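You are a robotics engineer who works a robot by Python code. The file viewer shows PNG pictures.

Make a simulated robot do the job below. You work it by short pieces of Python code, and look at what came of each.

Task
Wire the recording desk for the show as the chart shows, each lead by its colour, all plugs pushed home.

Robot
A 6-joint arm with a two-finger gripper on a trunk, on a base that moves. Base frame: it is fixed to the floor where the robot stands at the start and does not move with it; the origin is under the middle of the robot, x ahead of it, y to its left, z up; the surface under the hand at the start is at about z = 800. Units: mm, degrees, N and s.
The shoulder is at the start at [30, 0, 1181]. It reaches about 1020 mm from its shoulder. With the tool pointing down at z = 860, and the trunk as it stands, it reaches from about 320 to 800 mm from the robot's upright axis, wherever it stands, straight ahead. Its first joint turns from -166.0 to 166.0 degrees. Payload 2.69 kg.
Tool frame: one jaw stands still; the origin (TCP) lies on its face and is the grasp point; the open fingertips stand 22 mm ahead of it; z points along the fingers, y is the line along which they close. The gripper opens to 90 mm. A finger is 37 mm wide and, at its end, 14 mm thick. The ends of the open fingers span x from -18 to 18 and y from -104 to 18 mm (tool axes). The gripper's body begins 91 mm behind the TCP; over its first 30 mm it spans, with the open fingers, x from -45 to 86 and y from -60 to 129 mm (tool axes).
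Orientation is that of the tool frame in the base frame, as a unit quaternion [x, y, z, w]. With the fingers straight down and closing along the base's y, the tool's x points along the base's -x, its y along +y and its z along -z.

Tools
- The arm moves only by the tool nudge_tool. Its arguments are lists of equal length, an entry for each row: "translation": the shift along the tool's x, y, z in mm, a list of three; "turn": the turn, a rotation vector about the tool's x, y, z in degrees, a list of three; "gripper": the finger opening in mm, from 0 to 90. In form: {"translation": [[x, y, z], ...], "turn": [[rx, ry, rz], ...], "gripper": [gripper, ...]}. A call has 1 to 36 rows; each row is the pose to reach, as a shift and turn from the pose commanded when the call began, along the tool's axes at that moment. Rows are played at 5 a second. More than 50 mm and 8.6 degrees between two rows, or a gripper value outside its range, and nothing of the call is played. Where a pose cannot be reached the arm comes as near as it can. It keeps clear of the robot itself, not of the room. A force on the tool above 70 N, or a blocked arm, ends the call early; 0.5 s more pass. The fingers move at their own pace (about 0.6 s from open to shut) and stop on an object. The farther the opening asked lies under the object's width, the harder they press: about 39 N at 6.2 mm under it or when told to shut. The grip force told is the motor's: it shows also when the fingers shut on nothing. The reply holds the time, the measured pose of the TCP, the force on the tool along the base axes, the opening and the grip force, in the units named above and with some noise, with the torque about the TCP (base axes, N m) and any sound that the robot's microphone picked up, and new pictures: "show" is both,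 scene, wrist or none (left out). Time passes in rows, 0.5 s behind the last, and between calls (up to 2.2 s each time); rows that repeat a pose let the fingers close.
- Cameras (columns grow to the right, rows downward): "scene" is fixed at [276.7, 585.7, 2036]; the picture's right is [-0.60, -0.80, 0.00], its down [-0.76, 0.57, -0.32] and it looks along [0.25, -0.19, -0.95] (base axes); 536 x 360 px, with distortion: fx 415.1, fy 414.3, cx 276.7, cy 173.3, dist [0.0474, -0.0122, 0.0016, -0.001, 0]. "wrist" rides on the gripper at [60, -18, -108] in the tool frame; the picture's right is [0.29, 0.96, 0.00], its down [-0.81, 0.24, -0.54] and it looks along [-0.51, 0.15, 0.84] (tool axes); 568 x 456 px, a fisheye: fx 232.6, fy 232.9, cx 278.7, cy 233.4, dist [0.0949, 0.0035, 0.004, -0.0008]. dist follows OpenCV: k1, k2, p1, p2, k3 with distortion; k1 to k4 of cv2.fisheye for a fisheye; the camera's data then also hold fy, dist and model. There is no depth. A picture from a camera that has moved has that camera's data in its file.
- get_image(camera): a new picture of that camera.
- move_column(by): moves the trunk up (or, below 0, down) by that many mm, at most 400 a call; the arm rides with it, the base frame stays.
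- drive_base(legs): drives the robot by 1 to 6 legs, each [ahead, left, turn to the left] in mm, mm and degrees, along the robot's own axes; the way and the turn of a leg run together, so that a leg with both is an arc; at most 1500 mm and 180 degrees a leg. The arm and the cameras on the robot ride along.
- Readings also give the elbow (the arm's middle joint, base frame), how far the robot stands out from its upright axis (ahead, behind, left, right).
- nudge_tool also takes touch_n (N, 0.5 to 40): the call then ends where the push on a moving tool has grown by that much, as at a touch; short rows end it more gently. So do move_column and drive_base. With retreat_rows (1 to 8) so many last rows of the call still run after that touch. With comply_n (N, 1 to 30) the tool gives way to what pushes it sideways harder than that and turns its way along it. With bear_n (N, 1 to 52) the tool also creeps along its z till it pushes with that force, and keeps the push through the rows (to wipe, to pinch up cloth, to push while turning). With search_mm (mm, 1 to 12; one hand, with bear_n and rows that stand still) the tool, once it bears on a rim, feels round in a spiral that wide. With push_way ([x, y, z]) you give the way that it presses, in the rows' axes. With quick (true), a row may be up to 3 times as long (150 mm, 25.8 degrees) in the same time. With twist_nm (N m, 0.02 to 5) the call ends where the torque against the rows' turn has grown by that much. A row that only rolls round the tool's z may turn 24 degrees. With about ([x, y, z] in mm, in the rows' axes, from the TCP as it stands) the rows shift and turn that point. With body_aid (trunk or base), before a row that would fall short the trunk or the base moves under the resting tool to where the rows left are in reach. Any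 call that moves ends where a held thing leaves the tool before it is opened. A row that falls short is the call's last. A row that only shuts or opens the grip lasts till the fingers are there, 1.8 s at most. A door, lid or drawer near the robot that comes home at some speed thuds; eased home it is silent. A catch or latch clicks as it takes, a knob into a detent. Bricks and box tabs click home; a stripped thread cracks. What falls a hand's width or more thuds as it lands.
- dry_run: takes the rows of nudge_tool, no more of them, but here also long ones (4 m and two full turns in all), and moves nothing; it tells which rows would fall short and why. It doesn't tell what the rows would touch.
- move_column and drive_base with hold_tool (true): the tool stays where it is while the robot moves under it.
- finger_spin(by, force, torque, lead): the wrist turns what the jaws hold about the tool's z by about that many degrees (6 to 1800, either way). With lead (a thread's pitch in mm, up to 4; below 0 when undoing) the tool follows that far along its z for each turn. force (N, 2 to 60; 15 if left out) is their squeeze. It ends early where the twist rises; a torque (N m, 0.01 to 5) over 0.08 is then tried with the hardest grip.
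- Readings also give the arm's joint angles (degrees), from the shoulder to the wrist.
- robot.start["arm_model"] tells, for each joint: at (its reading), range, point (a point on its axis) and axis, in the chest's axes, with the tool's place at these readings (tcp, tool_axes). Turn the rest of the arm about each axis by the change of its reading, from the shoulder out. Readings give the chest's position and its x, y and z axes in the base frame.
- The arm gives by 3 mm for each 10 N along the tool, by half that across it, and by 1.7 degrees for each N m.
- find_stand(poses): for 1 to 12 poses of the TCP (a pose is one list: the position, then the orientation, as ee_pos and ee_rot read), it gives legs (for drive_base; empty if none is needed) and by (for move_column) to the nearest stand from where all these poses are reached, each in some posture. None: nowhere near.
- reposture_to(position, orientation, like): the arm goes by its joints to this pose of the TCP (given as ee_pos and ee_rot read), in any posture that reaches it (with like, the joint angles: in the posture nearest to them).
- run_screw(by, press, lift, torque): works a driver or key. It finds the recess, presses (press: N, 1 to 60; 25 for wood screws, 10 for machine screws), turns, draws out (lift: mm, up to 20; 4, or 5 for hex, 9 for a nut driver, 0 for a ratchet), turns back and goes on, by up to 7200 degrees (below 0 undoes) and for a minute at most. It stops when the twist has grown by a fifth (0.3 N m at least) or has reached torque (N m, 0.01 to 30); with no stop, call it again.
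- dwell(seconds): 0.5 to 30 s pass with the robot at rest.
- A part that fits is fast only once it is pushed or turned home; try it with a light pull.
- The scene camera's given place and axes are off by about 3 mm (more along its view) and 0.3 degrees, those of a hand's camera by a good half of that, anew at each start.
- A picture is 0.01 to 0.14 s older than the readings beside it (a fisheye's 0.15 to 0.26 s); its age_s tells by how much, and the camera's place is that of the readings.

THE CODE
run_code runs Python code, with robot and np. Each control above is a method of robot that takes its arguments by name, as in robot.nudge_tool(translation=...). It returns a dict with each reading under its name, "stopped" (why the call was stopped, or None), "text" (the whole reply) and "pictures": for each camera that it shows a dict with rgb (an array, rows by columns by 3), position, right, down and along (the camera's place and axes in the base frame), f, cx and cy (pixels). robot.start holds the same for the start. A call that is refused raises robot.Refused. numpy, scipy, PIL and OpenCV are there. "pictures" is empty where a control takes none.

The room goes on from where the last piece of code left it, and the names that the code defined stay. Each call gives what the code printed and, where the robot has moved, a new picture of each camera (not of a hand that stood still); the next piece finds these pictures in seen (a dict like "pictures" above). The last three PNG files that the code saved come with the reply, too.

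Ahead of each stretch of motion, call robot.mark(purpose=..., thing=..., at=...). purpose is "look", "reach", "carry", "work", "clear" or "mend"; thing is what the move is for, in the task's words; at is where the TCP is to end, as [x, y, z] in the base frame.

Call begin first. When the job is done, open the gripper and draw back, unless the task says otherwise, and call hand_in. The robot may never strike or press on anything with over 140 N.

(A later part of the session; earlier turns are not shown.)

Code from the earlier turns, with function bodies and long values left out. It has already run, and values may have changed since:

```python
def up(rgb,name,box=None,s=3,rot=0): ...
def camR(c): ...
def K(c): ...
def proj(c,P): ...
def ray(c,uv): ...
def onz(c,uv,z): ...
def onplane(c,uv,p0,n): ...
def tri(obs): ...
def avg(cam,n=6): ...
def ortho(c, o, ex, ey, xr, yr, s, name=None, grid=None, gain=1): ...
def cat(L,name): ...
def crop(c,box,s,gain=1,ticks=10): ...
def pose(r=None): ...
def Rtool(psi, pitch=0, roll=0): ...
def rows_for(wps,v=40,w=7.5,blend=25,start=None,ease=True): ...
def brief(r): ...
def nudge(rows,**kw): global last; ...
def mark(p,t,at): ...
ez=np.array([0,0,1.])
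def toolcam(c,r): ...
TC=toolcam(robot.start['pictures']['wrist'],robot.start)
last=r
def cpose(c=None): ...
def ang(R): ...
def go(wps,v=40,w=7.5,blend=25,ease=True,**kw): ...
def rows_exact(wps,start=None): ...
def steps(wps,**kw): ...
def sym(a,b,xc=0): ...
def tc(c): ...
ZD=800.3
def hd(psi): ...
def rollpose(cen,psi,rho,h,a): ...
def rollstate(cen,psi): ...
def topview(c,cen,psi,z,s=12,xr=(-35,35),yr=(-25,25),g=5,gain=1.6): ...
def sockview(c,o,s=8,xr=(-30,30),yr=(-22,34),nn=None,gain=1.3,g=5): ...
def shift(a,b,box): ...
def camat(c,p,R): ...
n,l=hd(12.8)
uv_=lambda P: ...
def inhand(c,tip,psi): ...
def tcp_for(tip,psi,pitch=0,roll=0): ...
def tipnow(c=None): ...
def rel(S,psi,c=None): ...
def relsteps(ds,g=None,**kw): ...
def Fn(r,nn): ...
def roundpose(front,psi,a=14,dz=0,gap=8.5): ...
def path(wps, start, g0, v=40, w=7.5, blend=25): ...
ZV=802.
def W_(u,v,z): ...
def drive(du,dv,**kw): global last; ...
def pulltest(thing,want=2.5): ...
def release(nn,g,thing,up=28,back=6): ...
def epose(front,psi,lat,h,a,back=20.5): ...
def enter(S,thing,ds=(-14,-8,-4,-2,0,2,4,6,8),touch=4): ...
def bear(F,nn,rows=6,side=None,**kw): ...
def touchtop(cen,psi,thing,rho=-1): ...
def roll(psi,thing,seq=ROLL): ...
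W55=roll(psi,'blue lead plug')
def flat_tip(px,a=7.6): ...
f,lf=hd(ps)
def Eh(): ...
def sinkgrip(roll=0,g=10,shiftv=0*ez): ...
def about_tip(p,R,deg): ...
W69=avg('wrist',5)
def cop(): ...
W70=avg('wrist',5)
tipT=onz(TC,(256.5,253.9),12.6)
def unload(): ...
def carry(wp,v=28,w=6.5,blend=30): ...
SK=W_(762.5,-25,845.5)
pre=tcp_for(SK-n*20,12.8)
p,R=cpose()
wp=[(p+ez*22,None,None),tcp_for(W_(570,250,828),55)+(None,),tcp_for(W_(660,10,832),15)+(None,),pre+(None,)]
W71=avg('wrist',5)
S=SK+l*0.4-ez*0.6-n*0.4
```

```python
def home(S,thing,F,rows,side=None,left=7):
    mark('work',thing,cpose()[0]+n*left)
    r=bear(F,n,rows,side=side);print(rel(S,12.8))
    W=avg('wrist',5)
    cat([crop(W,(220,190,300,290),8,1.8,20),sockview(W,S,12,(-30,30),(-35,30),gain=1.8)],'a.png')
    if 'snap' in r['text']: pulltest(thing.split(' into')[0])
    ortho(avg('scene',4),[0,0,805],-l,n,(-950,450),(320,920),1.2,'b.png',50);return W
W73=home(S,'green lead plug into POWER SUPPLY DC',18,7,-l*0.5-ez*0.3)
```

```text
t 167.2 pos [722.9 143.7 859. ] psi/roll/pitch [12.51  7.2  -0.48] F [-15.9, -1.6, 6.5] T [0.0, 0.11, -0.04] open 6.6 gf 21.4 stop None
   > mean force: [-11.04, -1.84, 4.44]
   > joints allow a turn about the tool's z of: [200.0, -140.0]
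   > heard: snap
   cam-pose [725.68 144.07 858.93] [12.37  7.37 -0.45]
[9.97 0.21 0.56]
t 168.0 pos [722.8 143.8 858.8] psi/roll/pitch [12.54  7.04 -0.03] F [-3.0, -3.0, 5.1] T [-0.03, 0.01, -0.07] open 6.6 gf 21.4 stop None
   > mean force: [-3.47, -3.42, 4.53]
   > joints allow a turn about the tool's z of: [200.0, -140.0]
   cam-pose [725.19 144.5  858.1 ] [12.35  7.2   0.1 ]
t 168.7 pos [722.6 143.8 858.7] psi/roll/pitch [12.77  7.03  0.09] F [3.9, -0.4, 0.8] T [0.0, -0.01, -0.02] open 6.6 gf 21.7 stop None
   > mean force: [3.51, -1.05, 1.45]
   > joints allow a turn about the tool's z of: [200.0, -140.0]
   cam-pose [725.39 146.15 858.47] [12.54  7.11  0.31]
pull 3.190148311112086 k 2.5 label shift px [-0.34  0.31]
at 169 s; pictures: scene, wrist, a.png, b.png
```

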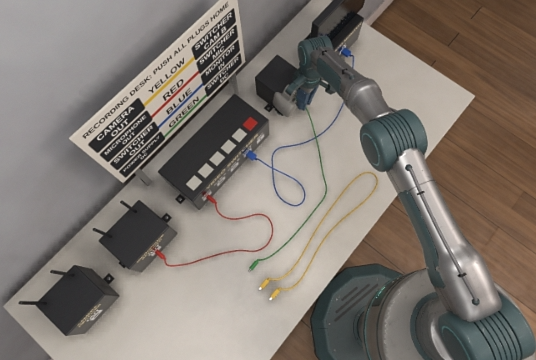

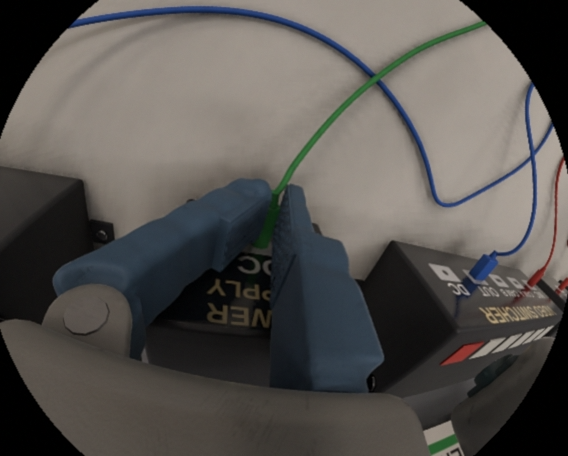

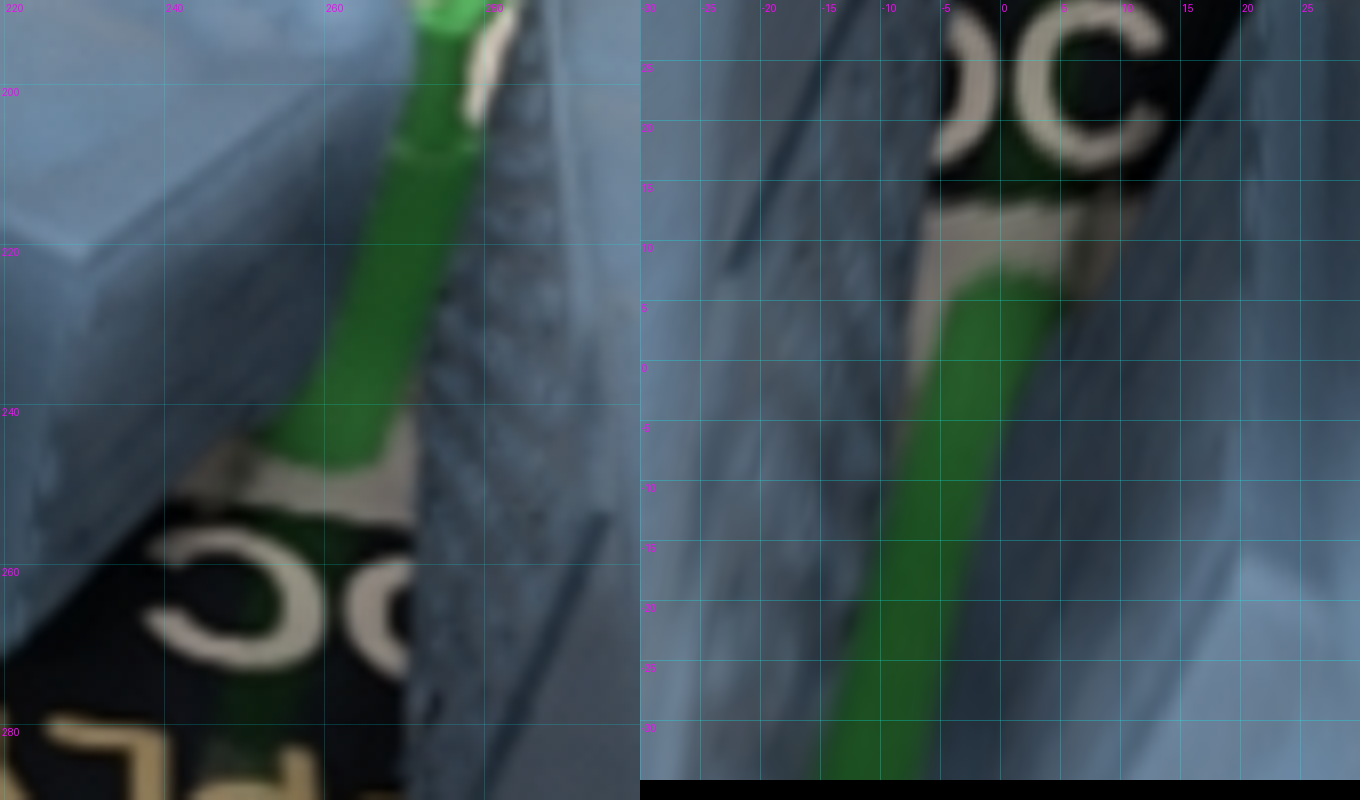

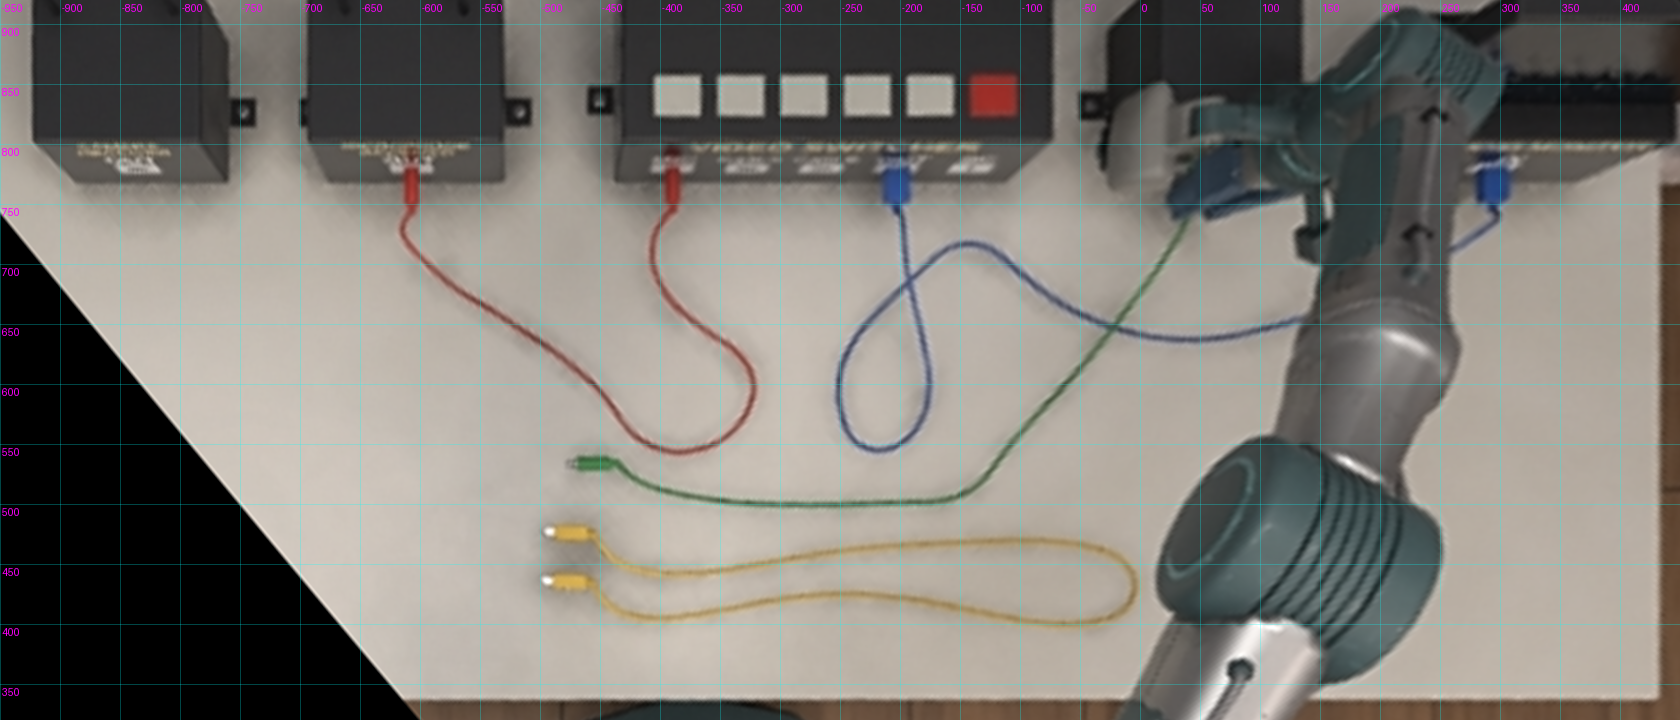

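```python
steps(release(n,17,'green lead plug'))
W74=avg('wrist',3)
fr,ps=W_(530,469,0),102.8
t=epose(fr,ps,7,20,22)
mark('reach','green lead plug',t[0])
go([(W_(680,20,895),None,None),(t[0]+ez*25-l*25+n*8,t[1],14),t+(14,)],v=42,w=8,blend=20)
W75=avg('wrist',5)
cat([crop(W74,(200,160,320,300),5,1.6,20),topview(W75,fr,ps,ZV+5.5,9,(-70,35),(-50,35))],'a.png')
```

```text
t 170.2 pos [718.3 145.5 886.4] psi/roll/pitch [12.78  7.14  0.11] F [0.4, -0.5, 0.6] T [-0.02, 0.05, -0.03] open 16.8 gf 0.0 stop None
   > joints allow a turn about the tool's z of: [200.0, -140.0]
   cam-pose [717.39 145.85 886.45] [12.47  7.25  0.31]
t 174.5 pos [416.6 553.3 840.7] psi/roll/pitch [102.91  22.36  -0.43] F [0.9, 0.6, -0.8] T [0.05, -0.05, 0.01] open 14.3 gf 0.1 stop None
   > joints allow a turn about the tool's z of: [250.0, -90.0]
   cam-pose [416.83 552.44 840.55] [102.57  22.54  -0.47]
at 174 s; pictures: scene, wrist, a.png
```

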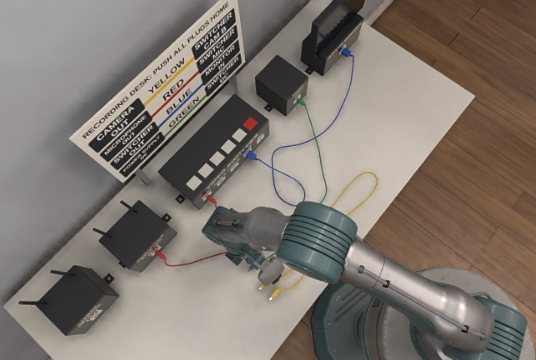

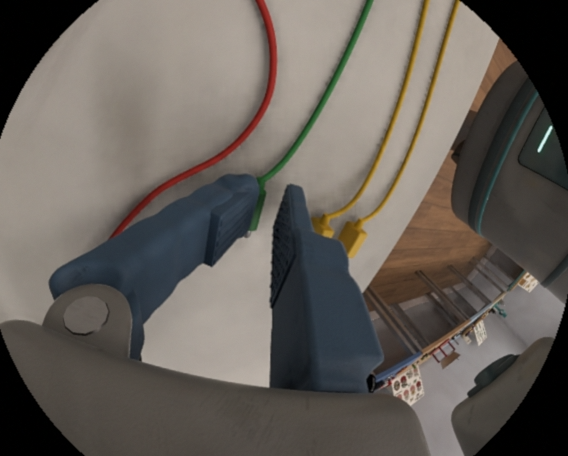

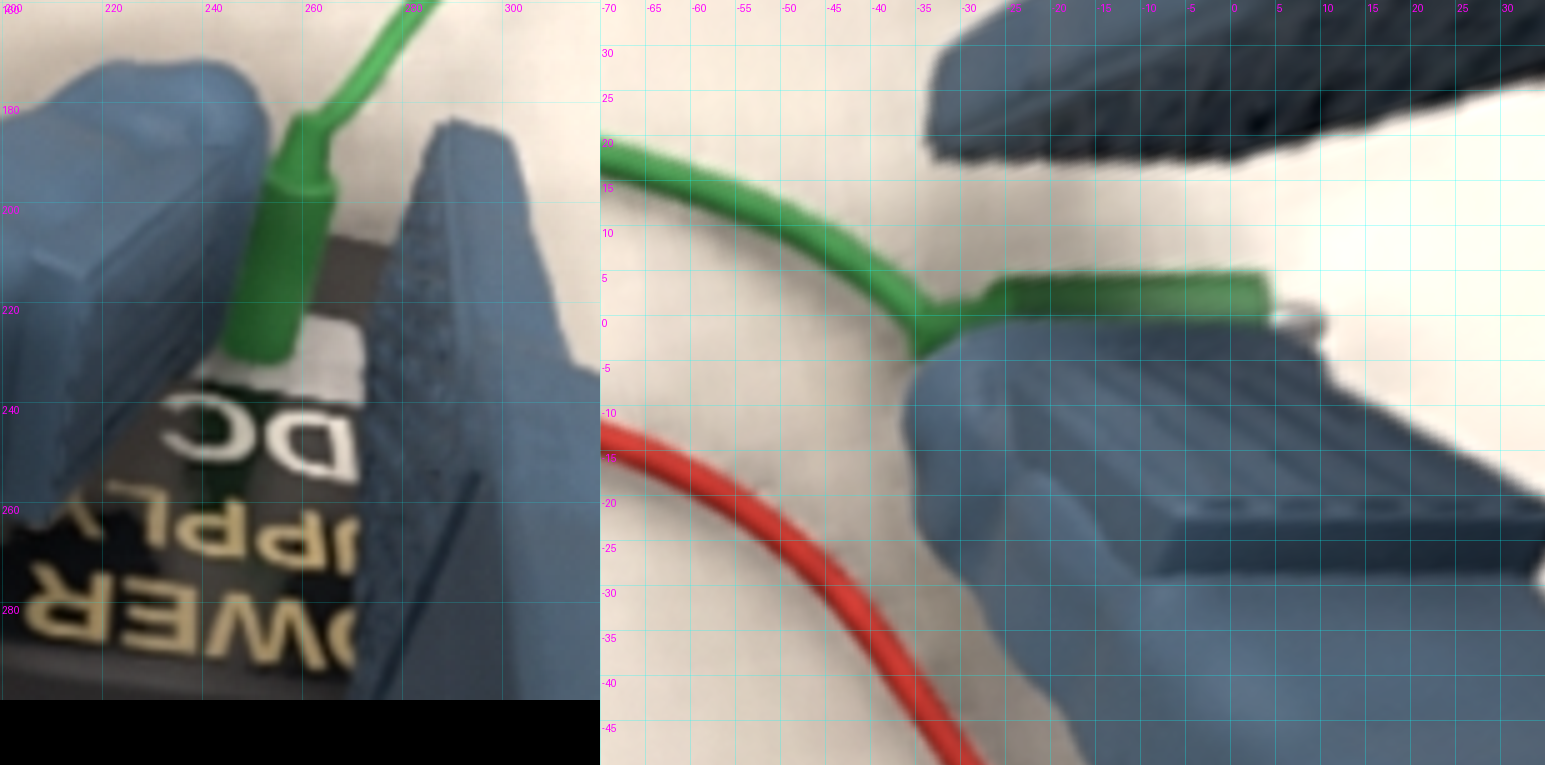

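```python
f,lf=hd(ps);fr=fr+1.5*f-1.5*lf;ps=104.2;f,lf=hd(ps)
wp=[epose(fr,ps,lat,h,a,20.5)+(g,) for lat,h,a,g in((9.5,14,25,14),(10.5,9,27,11),(10.5,6,27,11),(10.3,4,27,11),(10,2,27,8),(10,0,27,8),(10,-2,27,8),(10,-3.7,27,8),(10,-3.7,27,8))]
mark('reach','green lead plug',wp[5][0])
steps(wp,touch_n=22);Eh();cop()
W76=avg('wrist',4);cat([crop(X,(220,170,300,270),7,1.8,10) for X in(W70,W76)],'a.png')
```

```text
t 176.5 pos [418.1 556.6 819.6] psi/roll/pitch [104.77  26.77   0.26] F [-1.2, 1.2, 17.2] T [0.08, 0.08, 0.04] open 7.4 gf 0.1 stop None
   > joints allow a turn about the tool's z of: [250.0, -90.0]
   cam-pose [419.56 557.65 821.54] [104.62  27.1    0.23]
E height 1.6586456361391129
   contact along,left 4.037775652789413 2.353254425940551
at 177 s; pictures: scene, wrist, a.png
```

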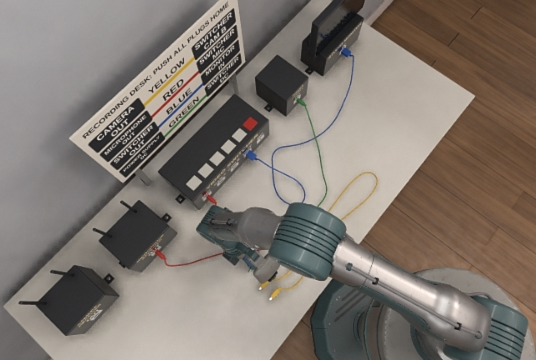

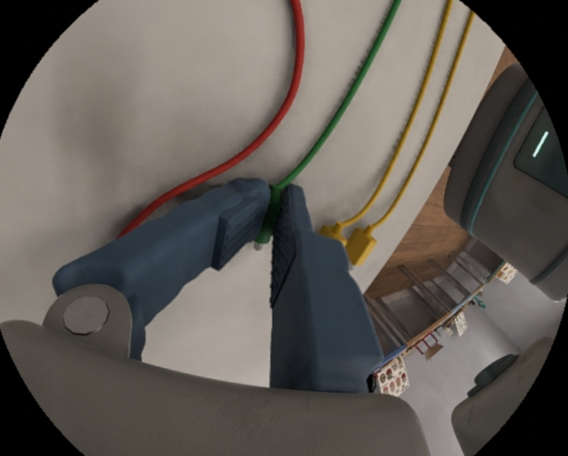

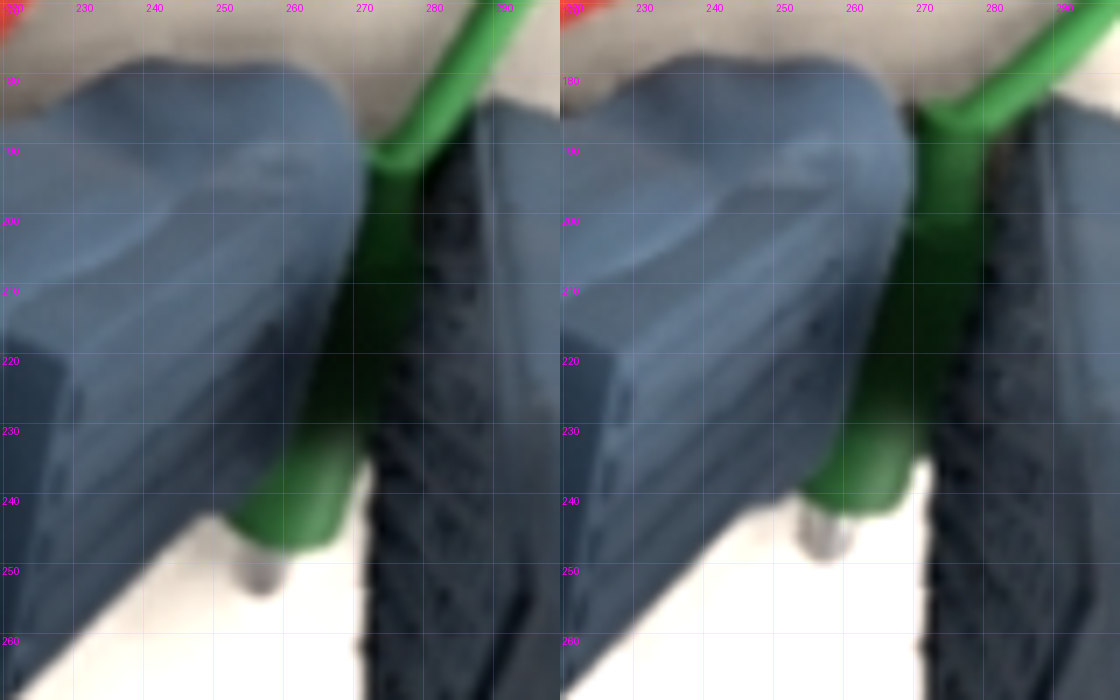

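```python
p,R=cpose();steps([(p-ez*0.5,None,4)])
W77=avg('wrist',4)
if last['opening']>=6.1 and last['grip_force']>12:
    tipT=onz(TC,(257.3,249.3),12.6);print(tipT)
    SK=W_(762.5,154,845.5)
    pre=tcp_for(SK-n*20,12.8)
    p,R=cpose()
    wp=[(p+ez*24,None,None),tcp_for(W_(555,250,832),55)+(None,),tcp_for(W_(640,135,838),15)+(None,),pre+(None,)]
    mark('carry','green lead plug to SWITCHER DC',pre[0])
    carry(wp,v=30)
    W78=avg('wrist',5)
    cat([crop(W77,(220,170,300,270),6,1.8,10),crop(W78,(220,170,300,310),6,1.6,10),sockview(W78,SK,12,(-30,30),(-45,35))],'a.png');print(rel(SK,12.8))
```

```text
t 177.3 pos [418.2 556.5 819.1] psi/roll/pitch [104.8   27.     0.38] F [-1.1, 1.1, 15.6] T [0.08, 0.08, 0.06] open 6.9 gf 28.1 stop None
   > joints allow a turn about the tool's z of: [250.0, -90.0]
   cam-pose [419.53 558.33 821.12] [104.72  27.34   0.44]
[-28.86  -5.95  12.6 ]
t 181.9 pos [659.1 311.7 859.7] psi/roll/pitch [12.9   6.66  0.29] F [1.3, 0.1, -0.6] T [-0.02, 0.02, -0.05] open 6.9 gf 28.3 stop None
   > joints allow a turn about the tool's z of: [190.0, -150.0]
   cam-pose [659.64 311.05 860.38] [12.62  6.77  0.4 ]
[-21.41  -1.36   1.87]
at 182 s; pictures: scene, wrist, a.png
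```

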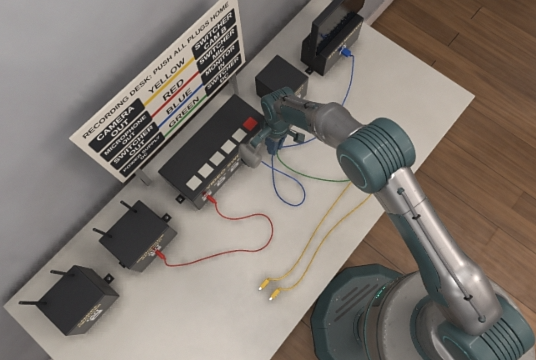

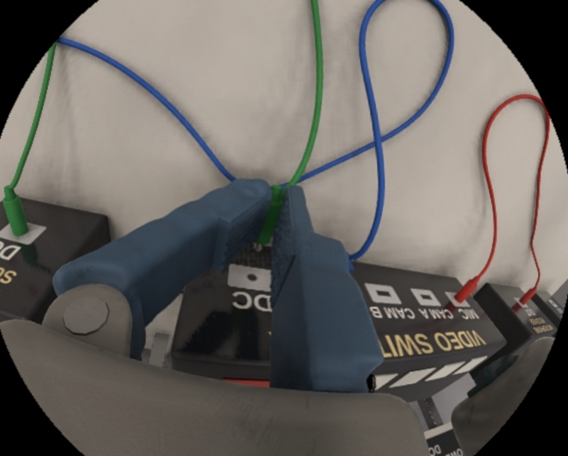

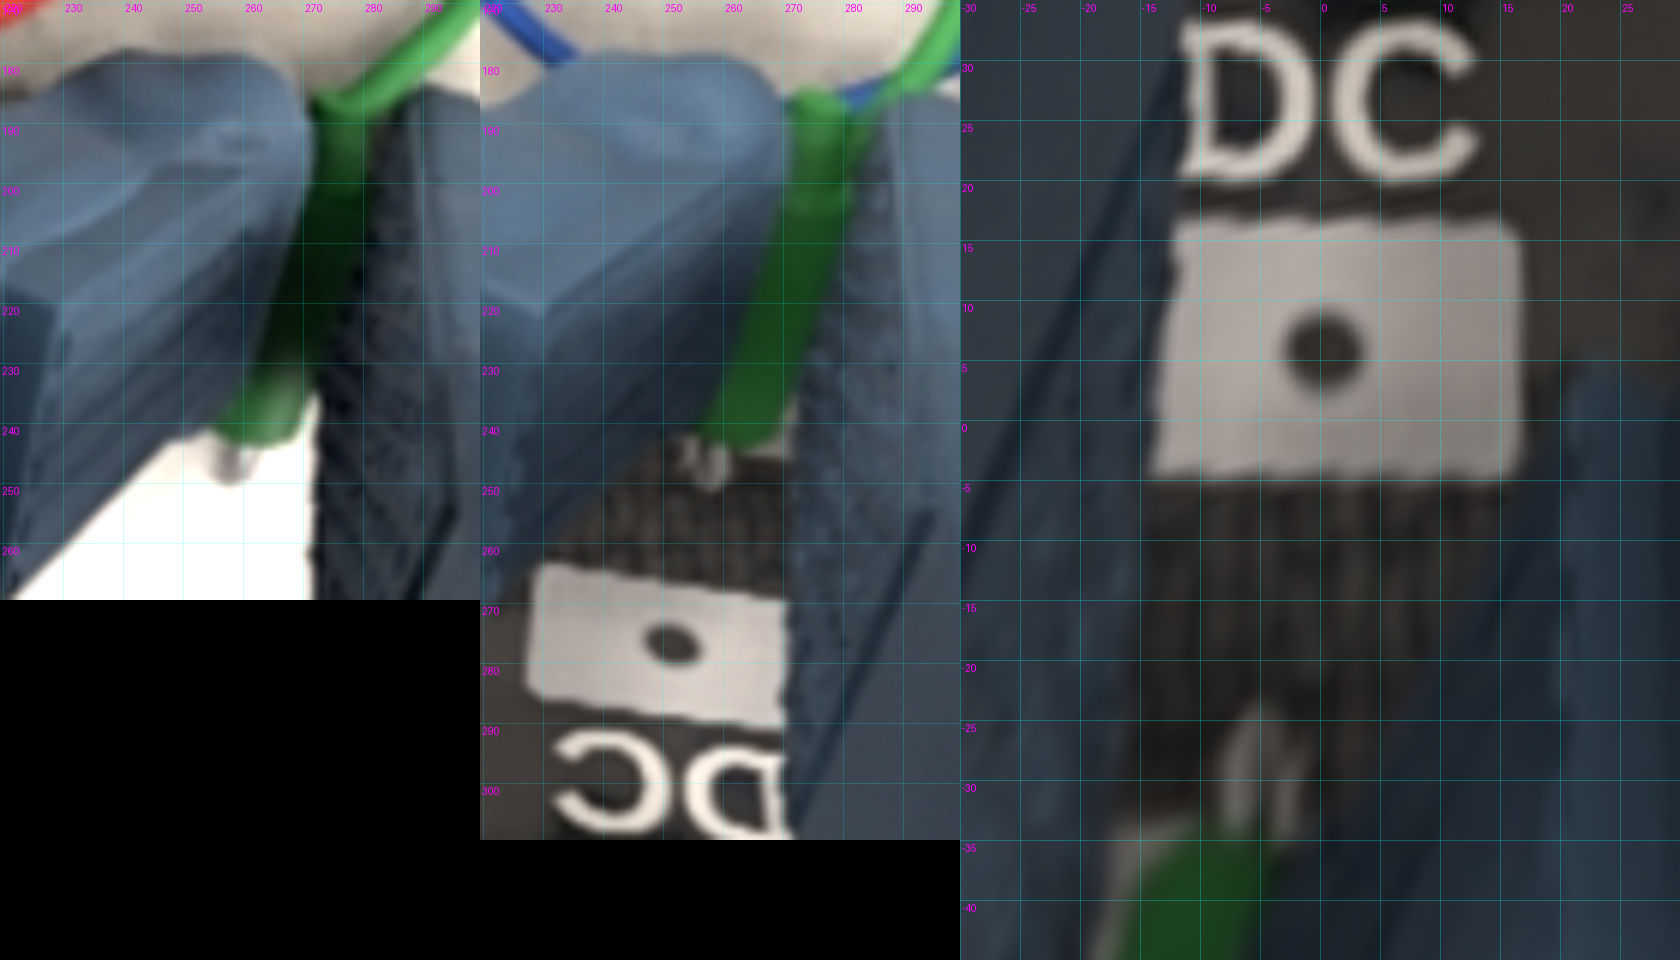

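```python
tipT=onz(TC,(257.8,249.9),12.6)
S=SK+n*3.2+ez*1.7+l*0.3
e,W79=enter(S,'green lead plug into SWITCHER DC',ds=(-16,-10,-5,-2.5,-0.5,1.5,3.5,5.5))
```

```text
t 183.6 pos [679.5 317.2 858.8] psi/roll/pitch [13.    7.15  0.01] F [-0.5, 2.5, -0.2] T [0.02, 0.04, 0.09] open 6.9 gf 28.1 stop stopped in row 6: the force on the tool changed by as much as was asked; the commanded pose now lies on the row's line, as far along as the tool got
   > joints allow a turn about the tool's z of: [190.0, -150.0]
   > stopped in row 6: the force on the tool changed by as much as was asked; the commanded pose now lies on the row's line, as far along as the tool got
   cam-pose [679.8  318.89 859.02] [12.75  7.22  0.1 ]
rel [-2.89  2.12 -1.33]
at 184 s; pictures: scene, wrist, a.png
```

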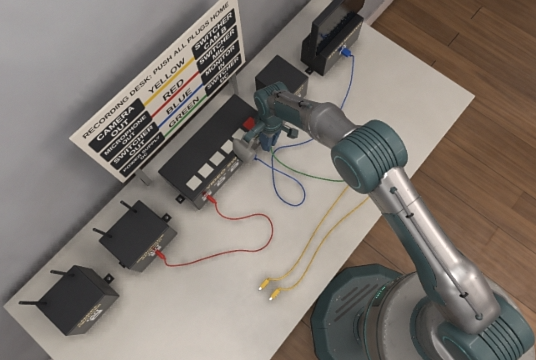

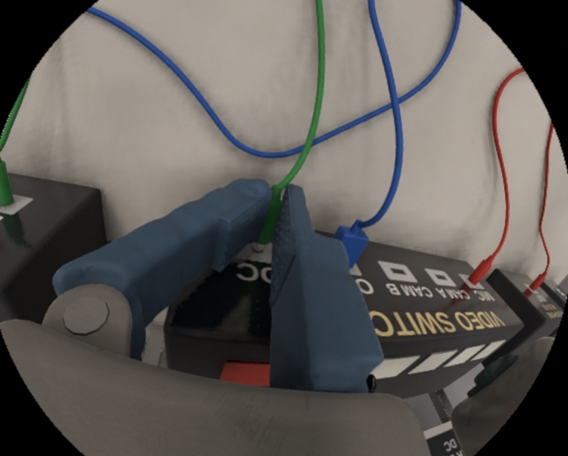

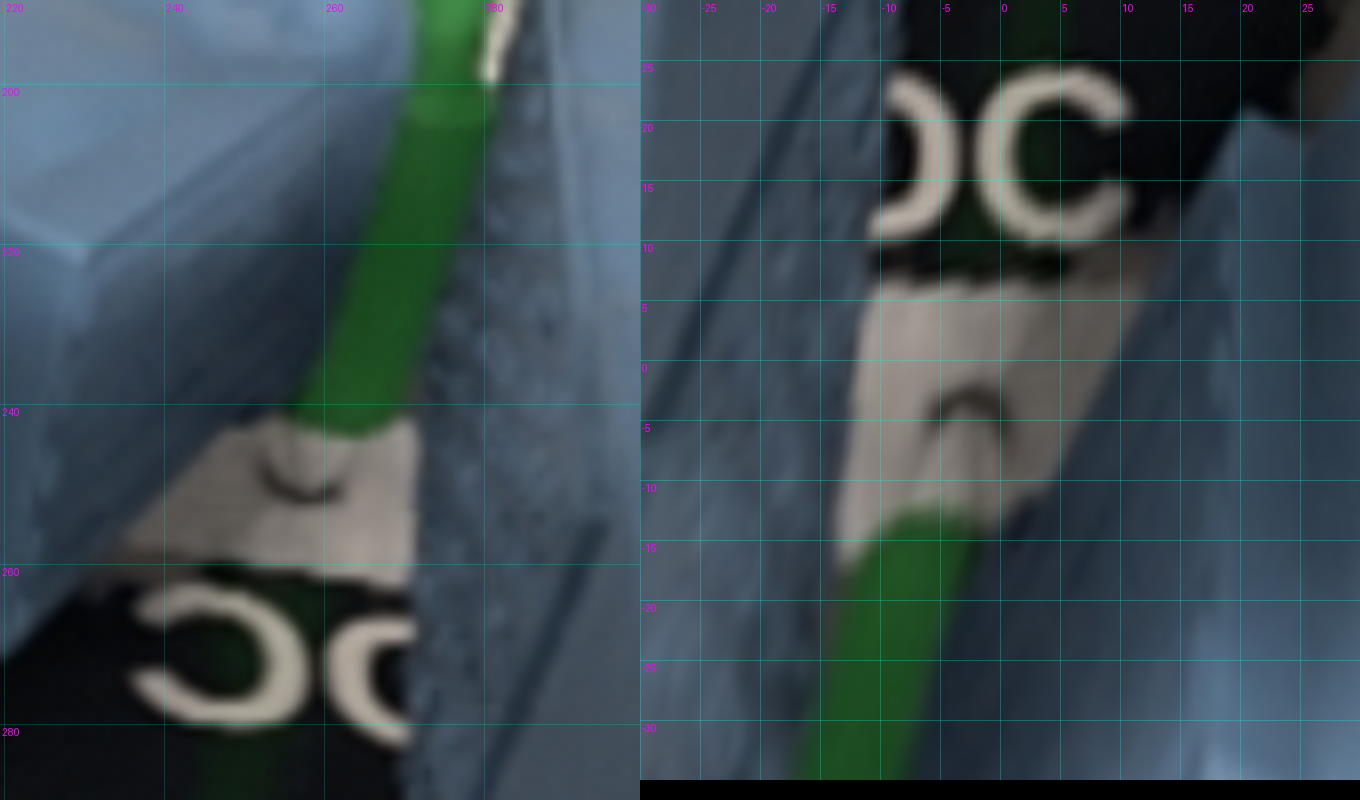

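```python
S=S-n*3+l*2.3-ez*1.3
W80=home(S,'green lead plug into SWITCHER DC',19,8,l*0.9,left=9)
```

```text
t 185.4 pos [688.6 319.2 858.6] psi/roll/pitch [12.84  7.23 -0.69] F [-20.1, -2.8, 2.8] T [-0.01, 0.18, -0.01] open 6.9 gf 28.2 stop None
   > mean force: [-12.12, -0.74, 1.33]
   > joints allow a turn about the tool's z of: [190.0, -150.0]
   > heard: snap
   cam-pose [689.97 319.47 860.06] [12.61  7.39 -0.62]
[ 9.98 -1.84  0.64]
t 186.3 pos [688.5 319.2 858.3] psi/roll/pitch [12.76  7.17 -0.12] F [-4.1, 1.1, -1.2] T [0.0, 0.1, 0.01] open 6.9 gf 28.0 stop None
   > mean force: [-5.31, 0.36, 0.25]
   > joints allow a turn about the tool's z of: [190.0, -150.0]
   cam-pose [689.13 320.07 857.54] [12.59  7.28 -0.2 ]
t 187.0 pos [688.3 319.2 858.2] psi/roll/pitch [12.89  7.03  0.1 ] F [8.0, 4.0, -3.6] T [0.03, -0.03, 0.05] open 6.9 gf 28.4 stop None
   > mean force: [6.1, 2.96, -2.85]
   > joints allow a turn about the tool's z of: [190.0, -150.0]
   cam-pose [688.79 320.92 859.97] [12.74  7.2   0.36]
pull 6.604194614217558 k 2.5 label shift px [-0.3   0.44]
at 187 s; pictures: scene, wrist, a.png, b.png
```

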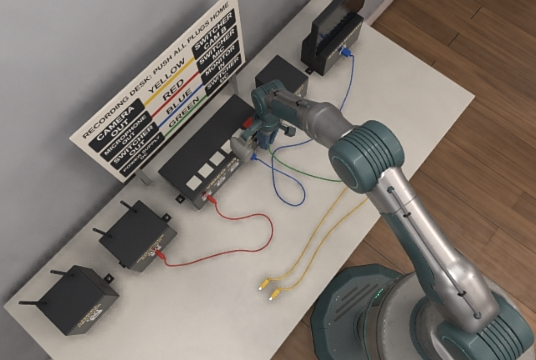

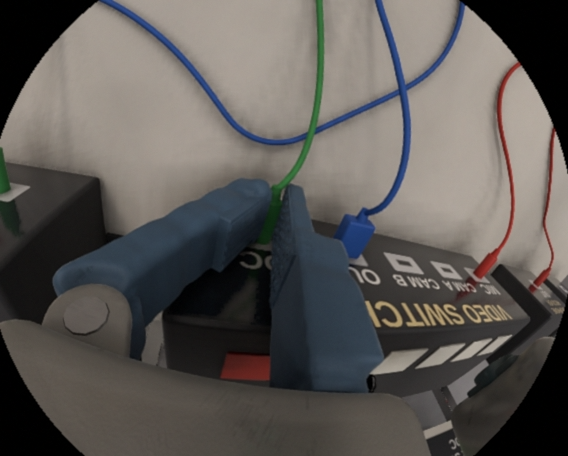

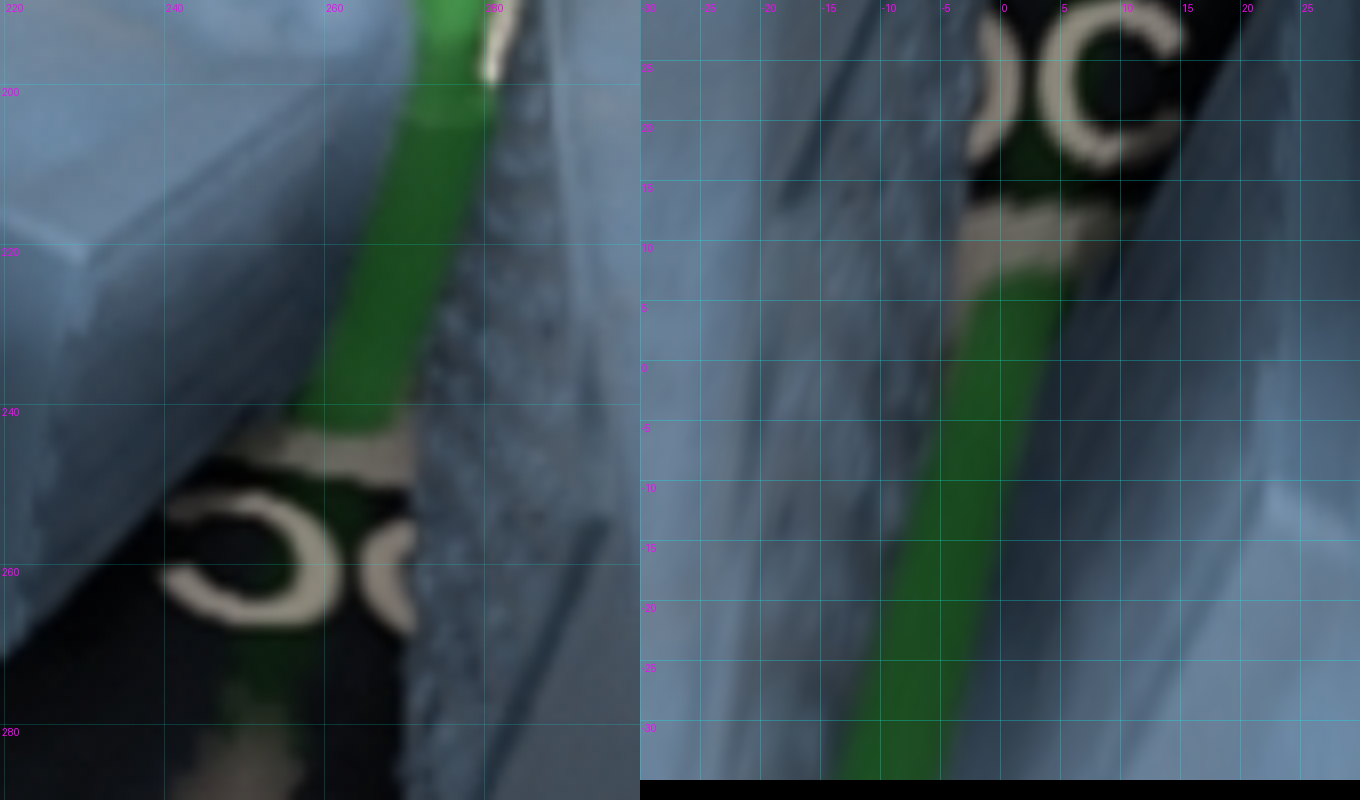

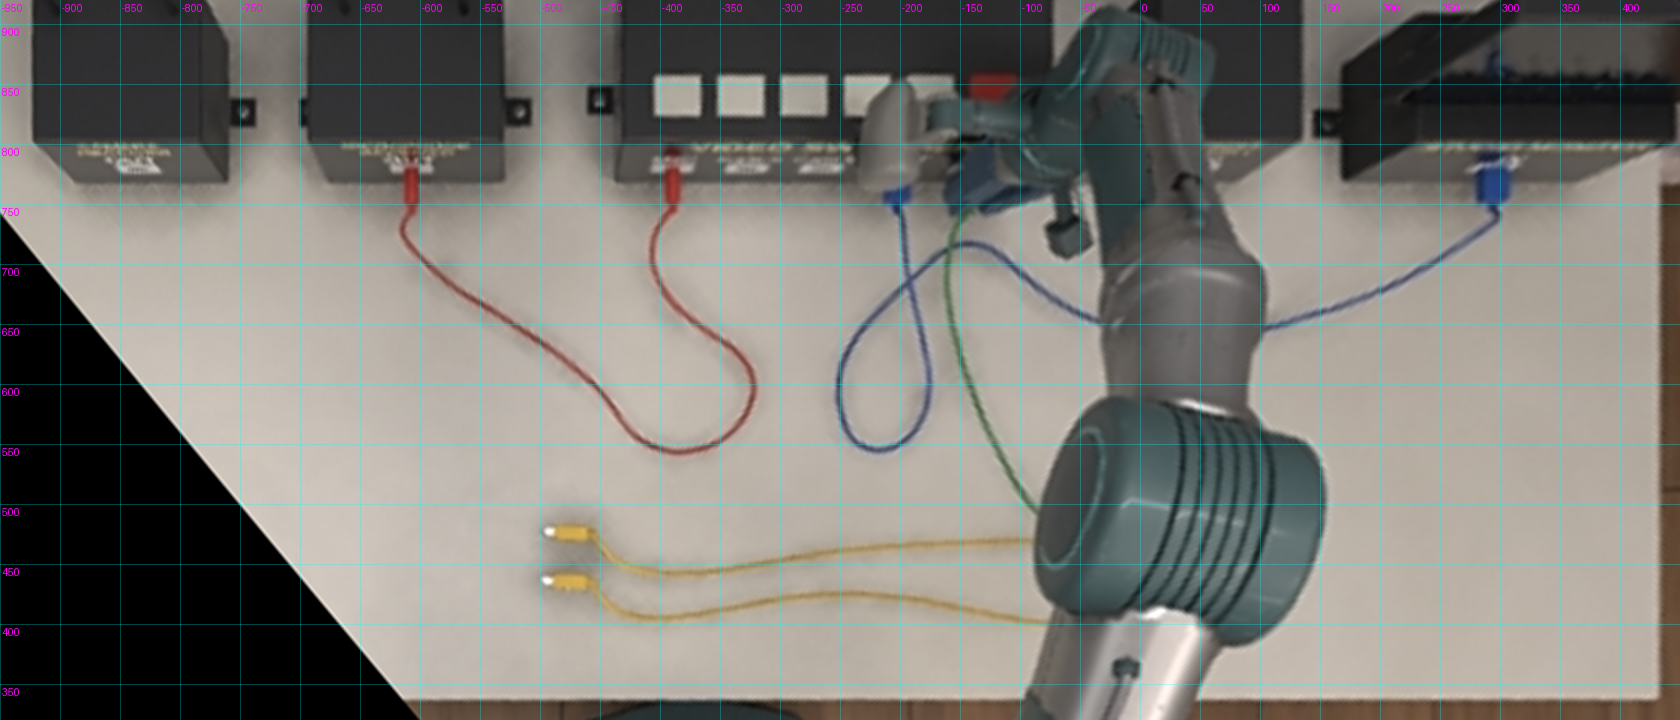

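```python
steps(release(n,17,'green lead plug'))
W81=avg('wrist',3)
cen,psi=W_(472,474,0),101.5
t=rollpose(cen,psi,12,46,10)
print(robot.dry_run(**rows_for([t+(18,),rollpose(cen,psi,-1,26,18)+(18,),rollpose(W_(432,474,0),psi,-1,26,18)+(18,)],start=cpose()))['text'])
mark('reach','yellow lead plug',t[0])
go([(W_(690,185,900),None,None),(t[0]+ez*22-l*25+n*20,t[1],None),t+(None,)],v=42,w=8,blend=25)
W82=avg('wrist',5)
cat([crop(W81,(200,160,320,300),5,1.6,20),topview(W82,cen,psi,ZV+20,12,(-45,30),(-25,55),gain=1.2)],'a.png')
```

```text
t 189.1 pos [680.6 322.4 886.9] psi/roll/pitch [12.89  7.03  0.1 ] F [-0.5, 0.4, 0.6] T [0.01, 0.0, 0.01] open 17.0 gf 0.0 stop None
   > joints allow a turn about the tool's z of: [190.0, -150.0]
   cam-pose [681.91 321.76 887.91] [12.64  7.18  0.22]
every row is in reach
t 193.8 pos [344.5 557.1 847.5] psi/roll/pitch [101.75  -9.84  -0.28] F [0.3, 0.1, 0.1] T [-0.01, 0.02, 0.02] open 17.0 gf 0.1 stop None
   > joints allow a turn about the tool's z of: [130.0, -230.0]
   cam-pose [344.57 556.   846.53] [101.53  -9.61  -0.21]
at 194 s; pictures: scene, wrist, a.png
```

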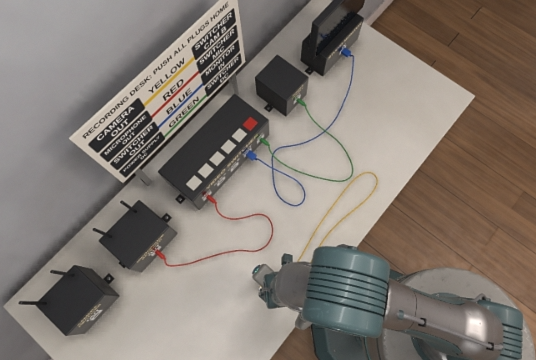

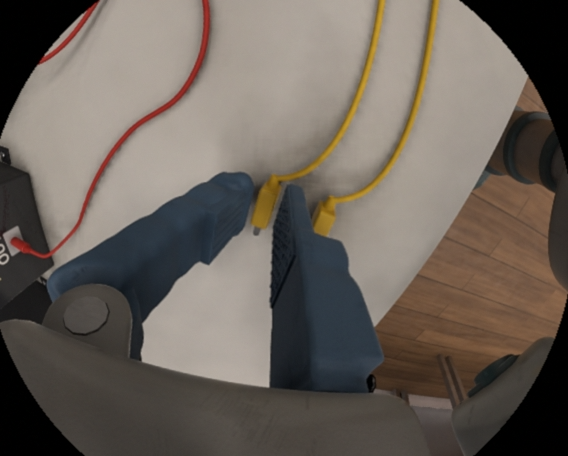

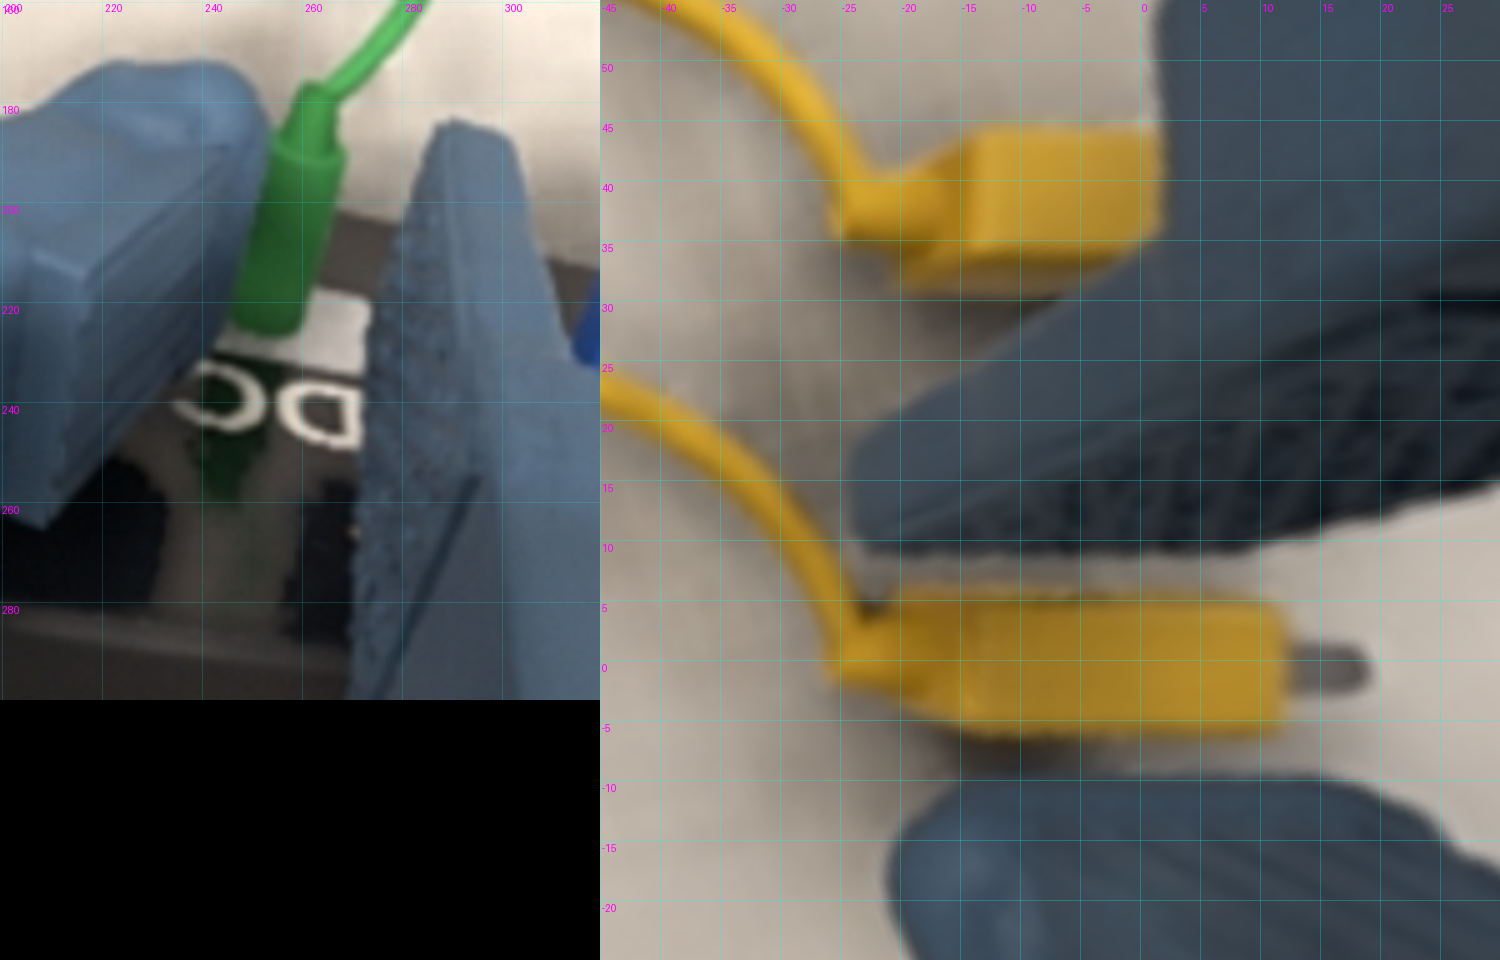

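```python
f,lf=hd(psi);cen=cen-0.7*f-0.8*lf;psi=101.6
cenY2=cen+lf*39.8
s,W83=touchtop(cen,psi,'yellow lead plug',rho=-0.2)
```

```text
t 196.2 pos [334.8 555.1 827.9] psi/roll/pitch [102.11 -18.47  -0.16] F [0.1, 0.0, 1.2] T [0.01, -0.03, 0.01] open 17.0 gf 0.0 stop stopped in row 8: the force on the tool changed by as much as was asked; the commanded pose now lies on the row's line, as far along as the tool got
   > joints allow a turn about the tool's z of: [80.0, -260.0]
   > stopped in row 8: the force on the tool changed by as much as was asked; the commanded pose now lies on the row's line, as far along as the tool got
   cam-pose [333.76 555.28 827.94] [101.91 -18.26  -0.07]
   nose rho,h,along [-1.05 28.66  0.4 ] fixed tip h 3.614504970360599
at 196 s; pictures: scene, wrist, a.png
```

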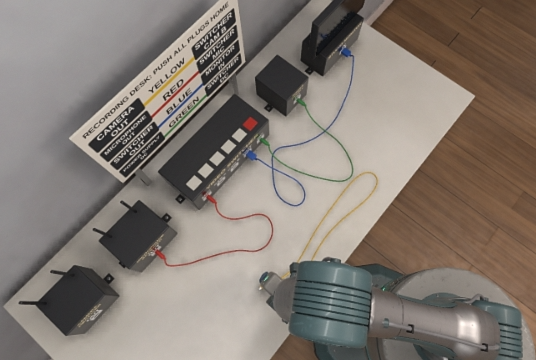

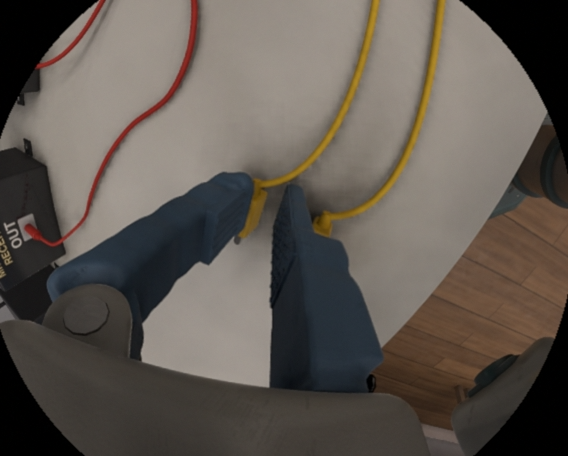

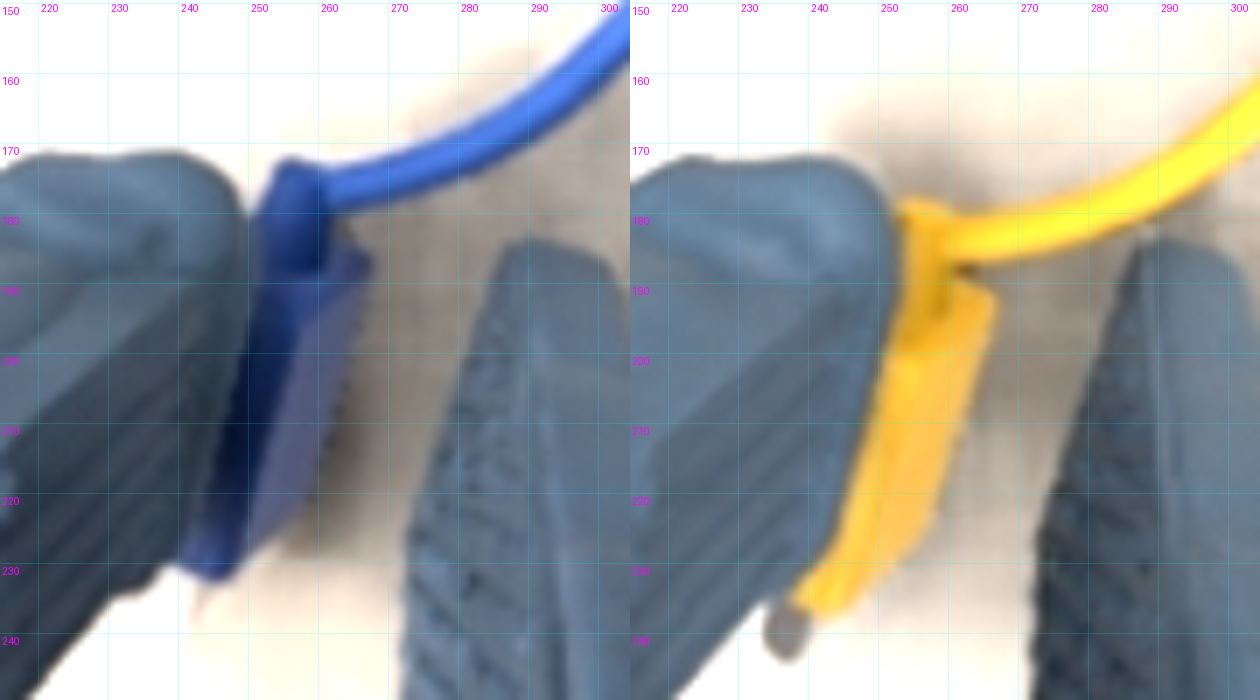

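```python
W84=roll(psi,'yellow lead plug')
p,R=cpose(W84);c=p+R.apply([-6,-11,10]);cat([crop(W55,(215,160,305,260),6,1.3,10),crop(W84,(215,160,305,260),6,1.2,10),topview(W84,c,ang(R)[0],ZV+11,10,gain=1.2)],'a.png')
```

```text
t 198.6 pos [355.  560.3 827.6] psi/roll/pitch [101.69  -8.02   0.32] F [1.6, -3.1, 10.7] T [0.06, -0.13, -0.03] open 18.9 gf 7.3 stop None
   > out of reach, approached as far as the arm can: row 10 (row 10: the arm can't take that pose from this posture; short by 2.0 mm and 4.0 degrees)
   > joints allow a turn about the tool's z of: [170.0, -210.0]
[354.51 559.74 828.09] [101.49  -7.94   0.49]
at 199 s; pictures: scene, wrist, a.png
```

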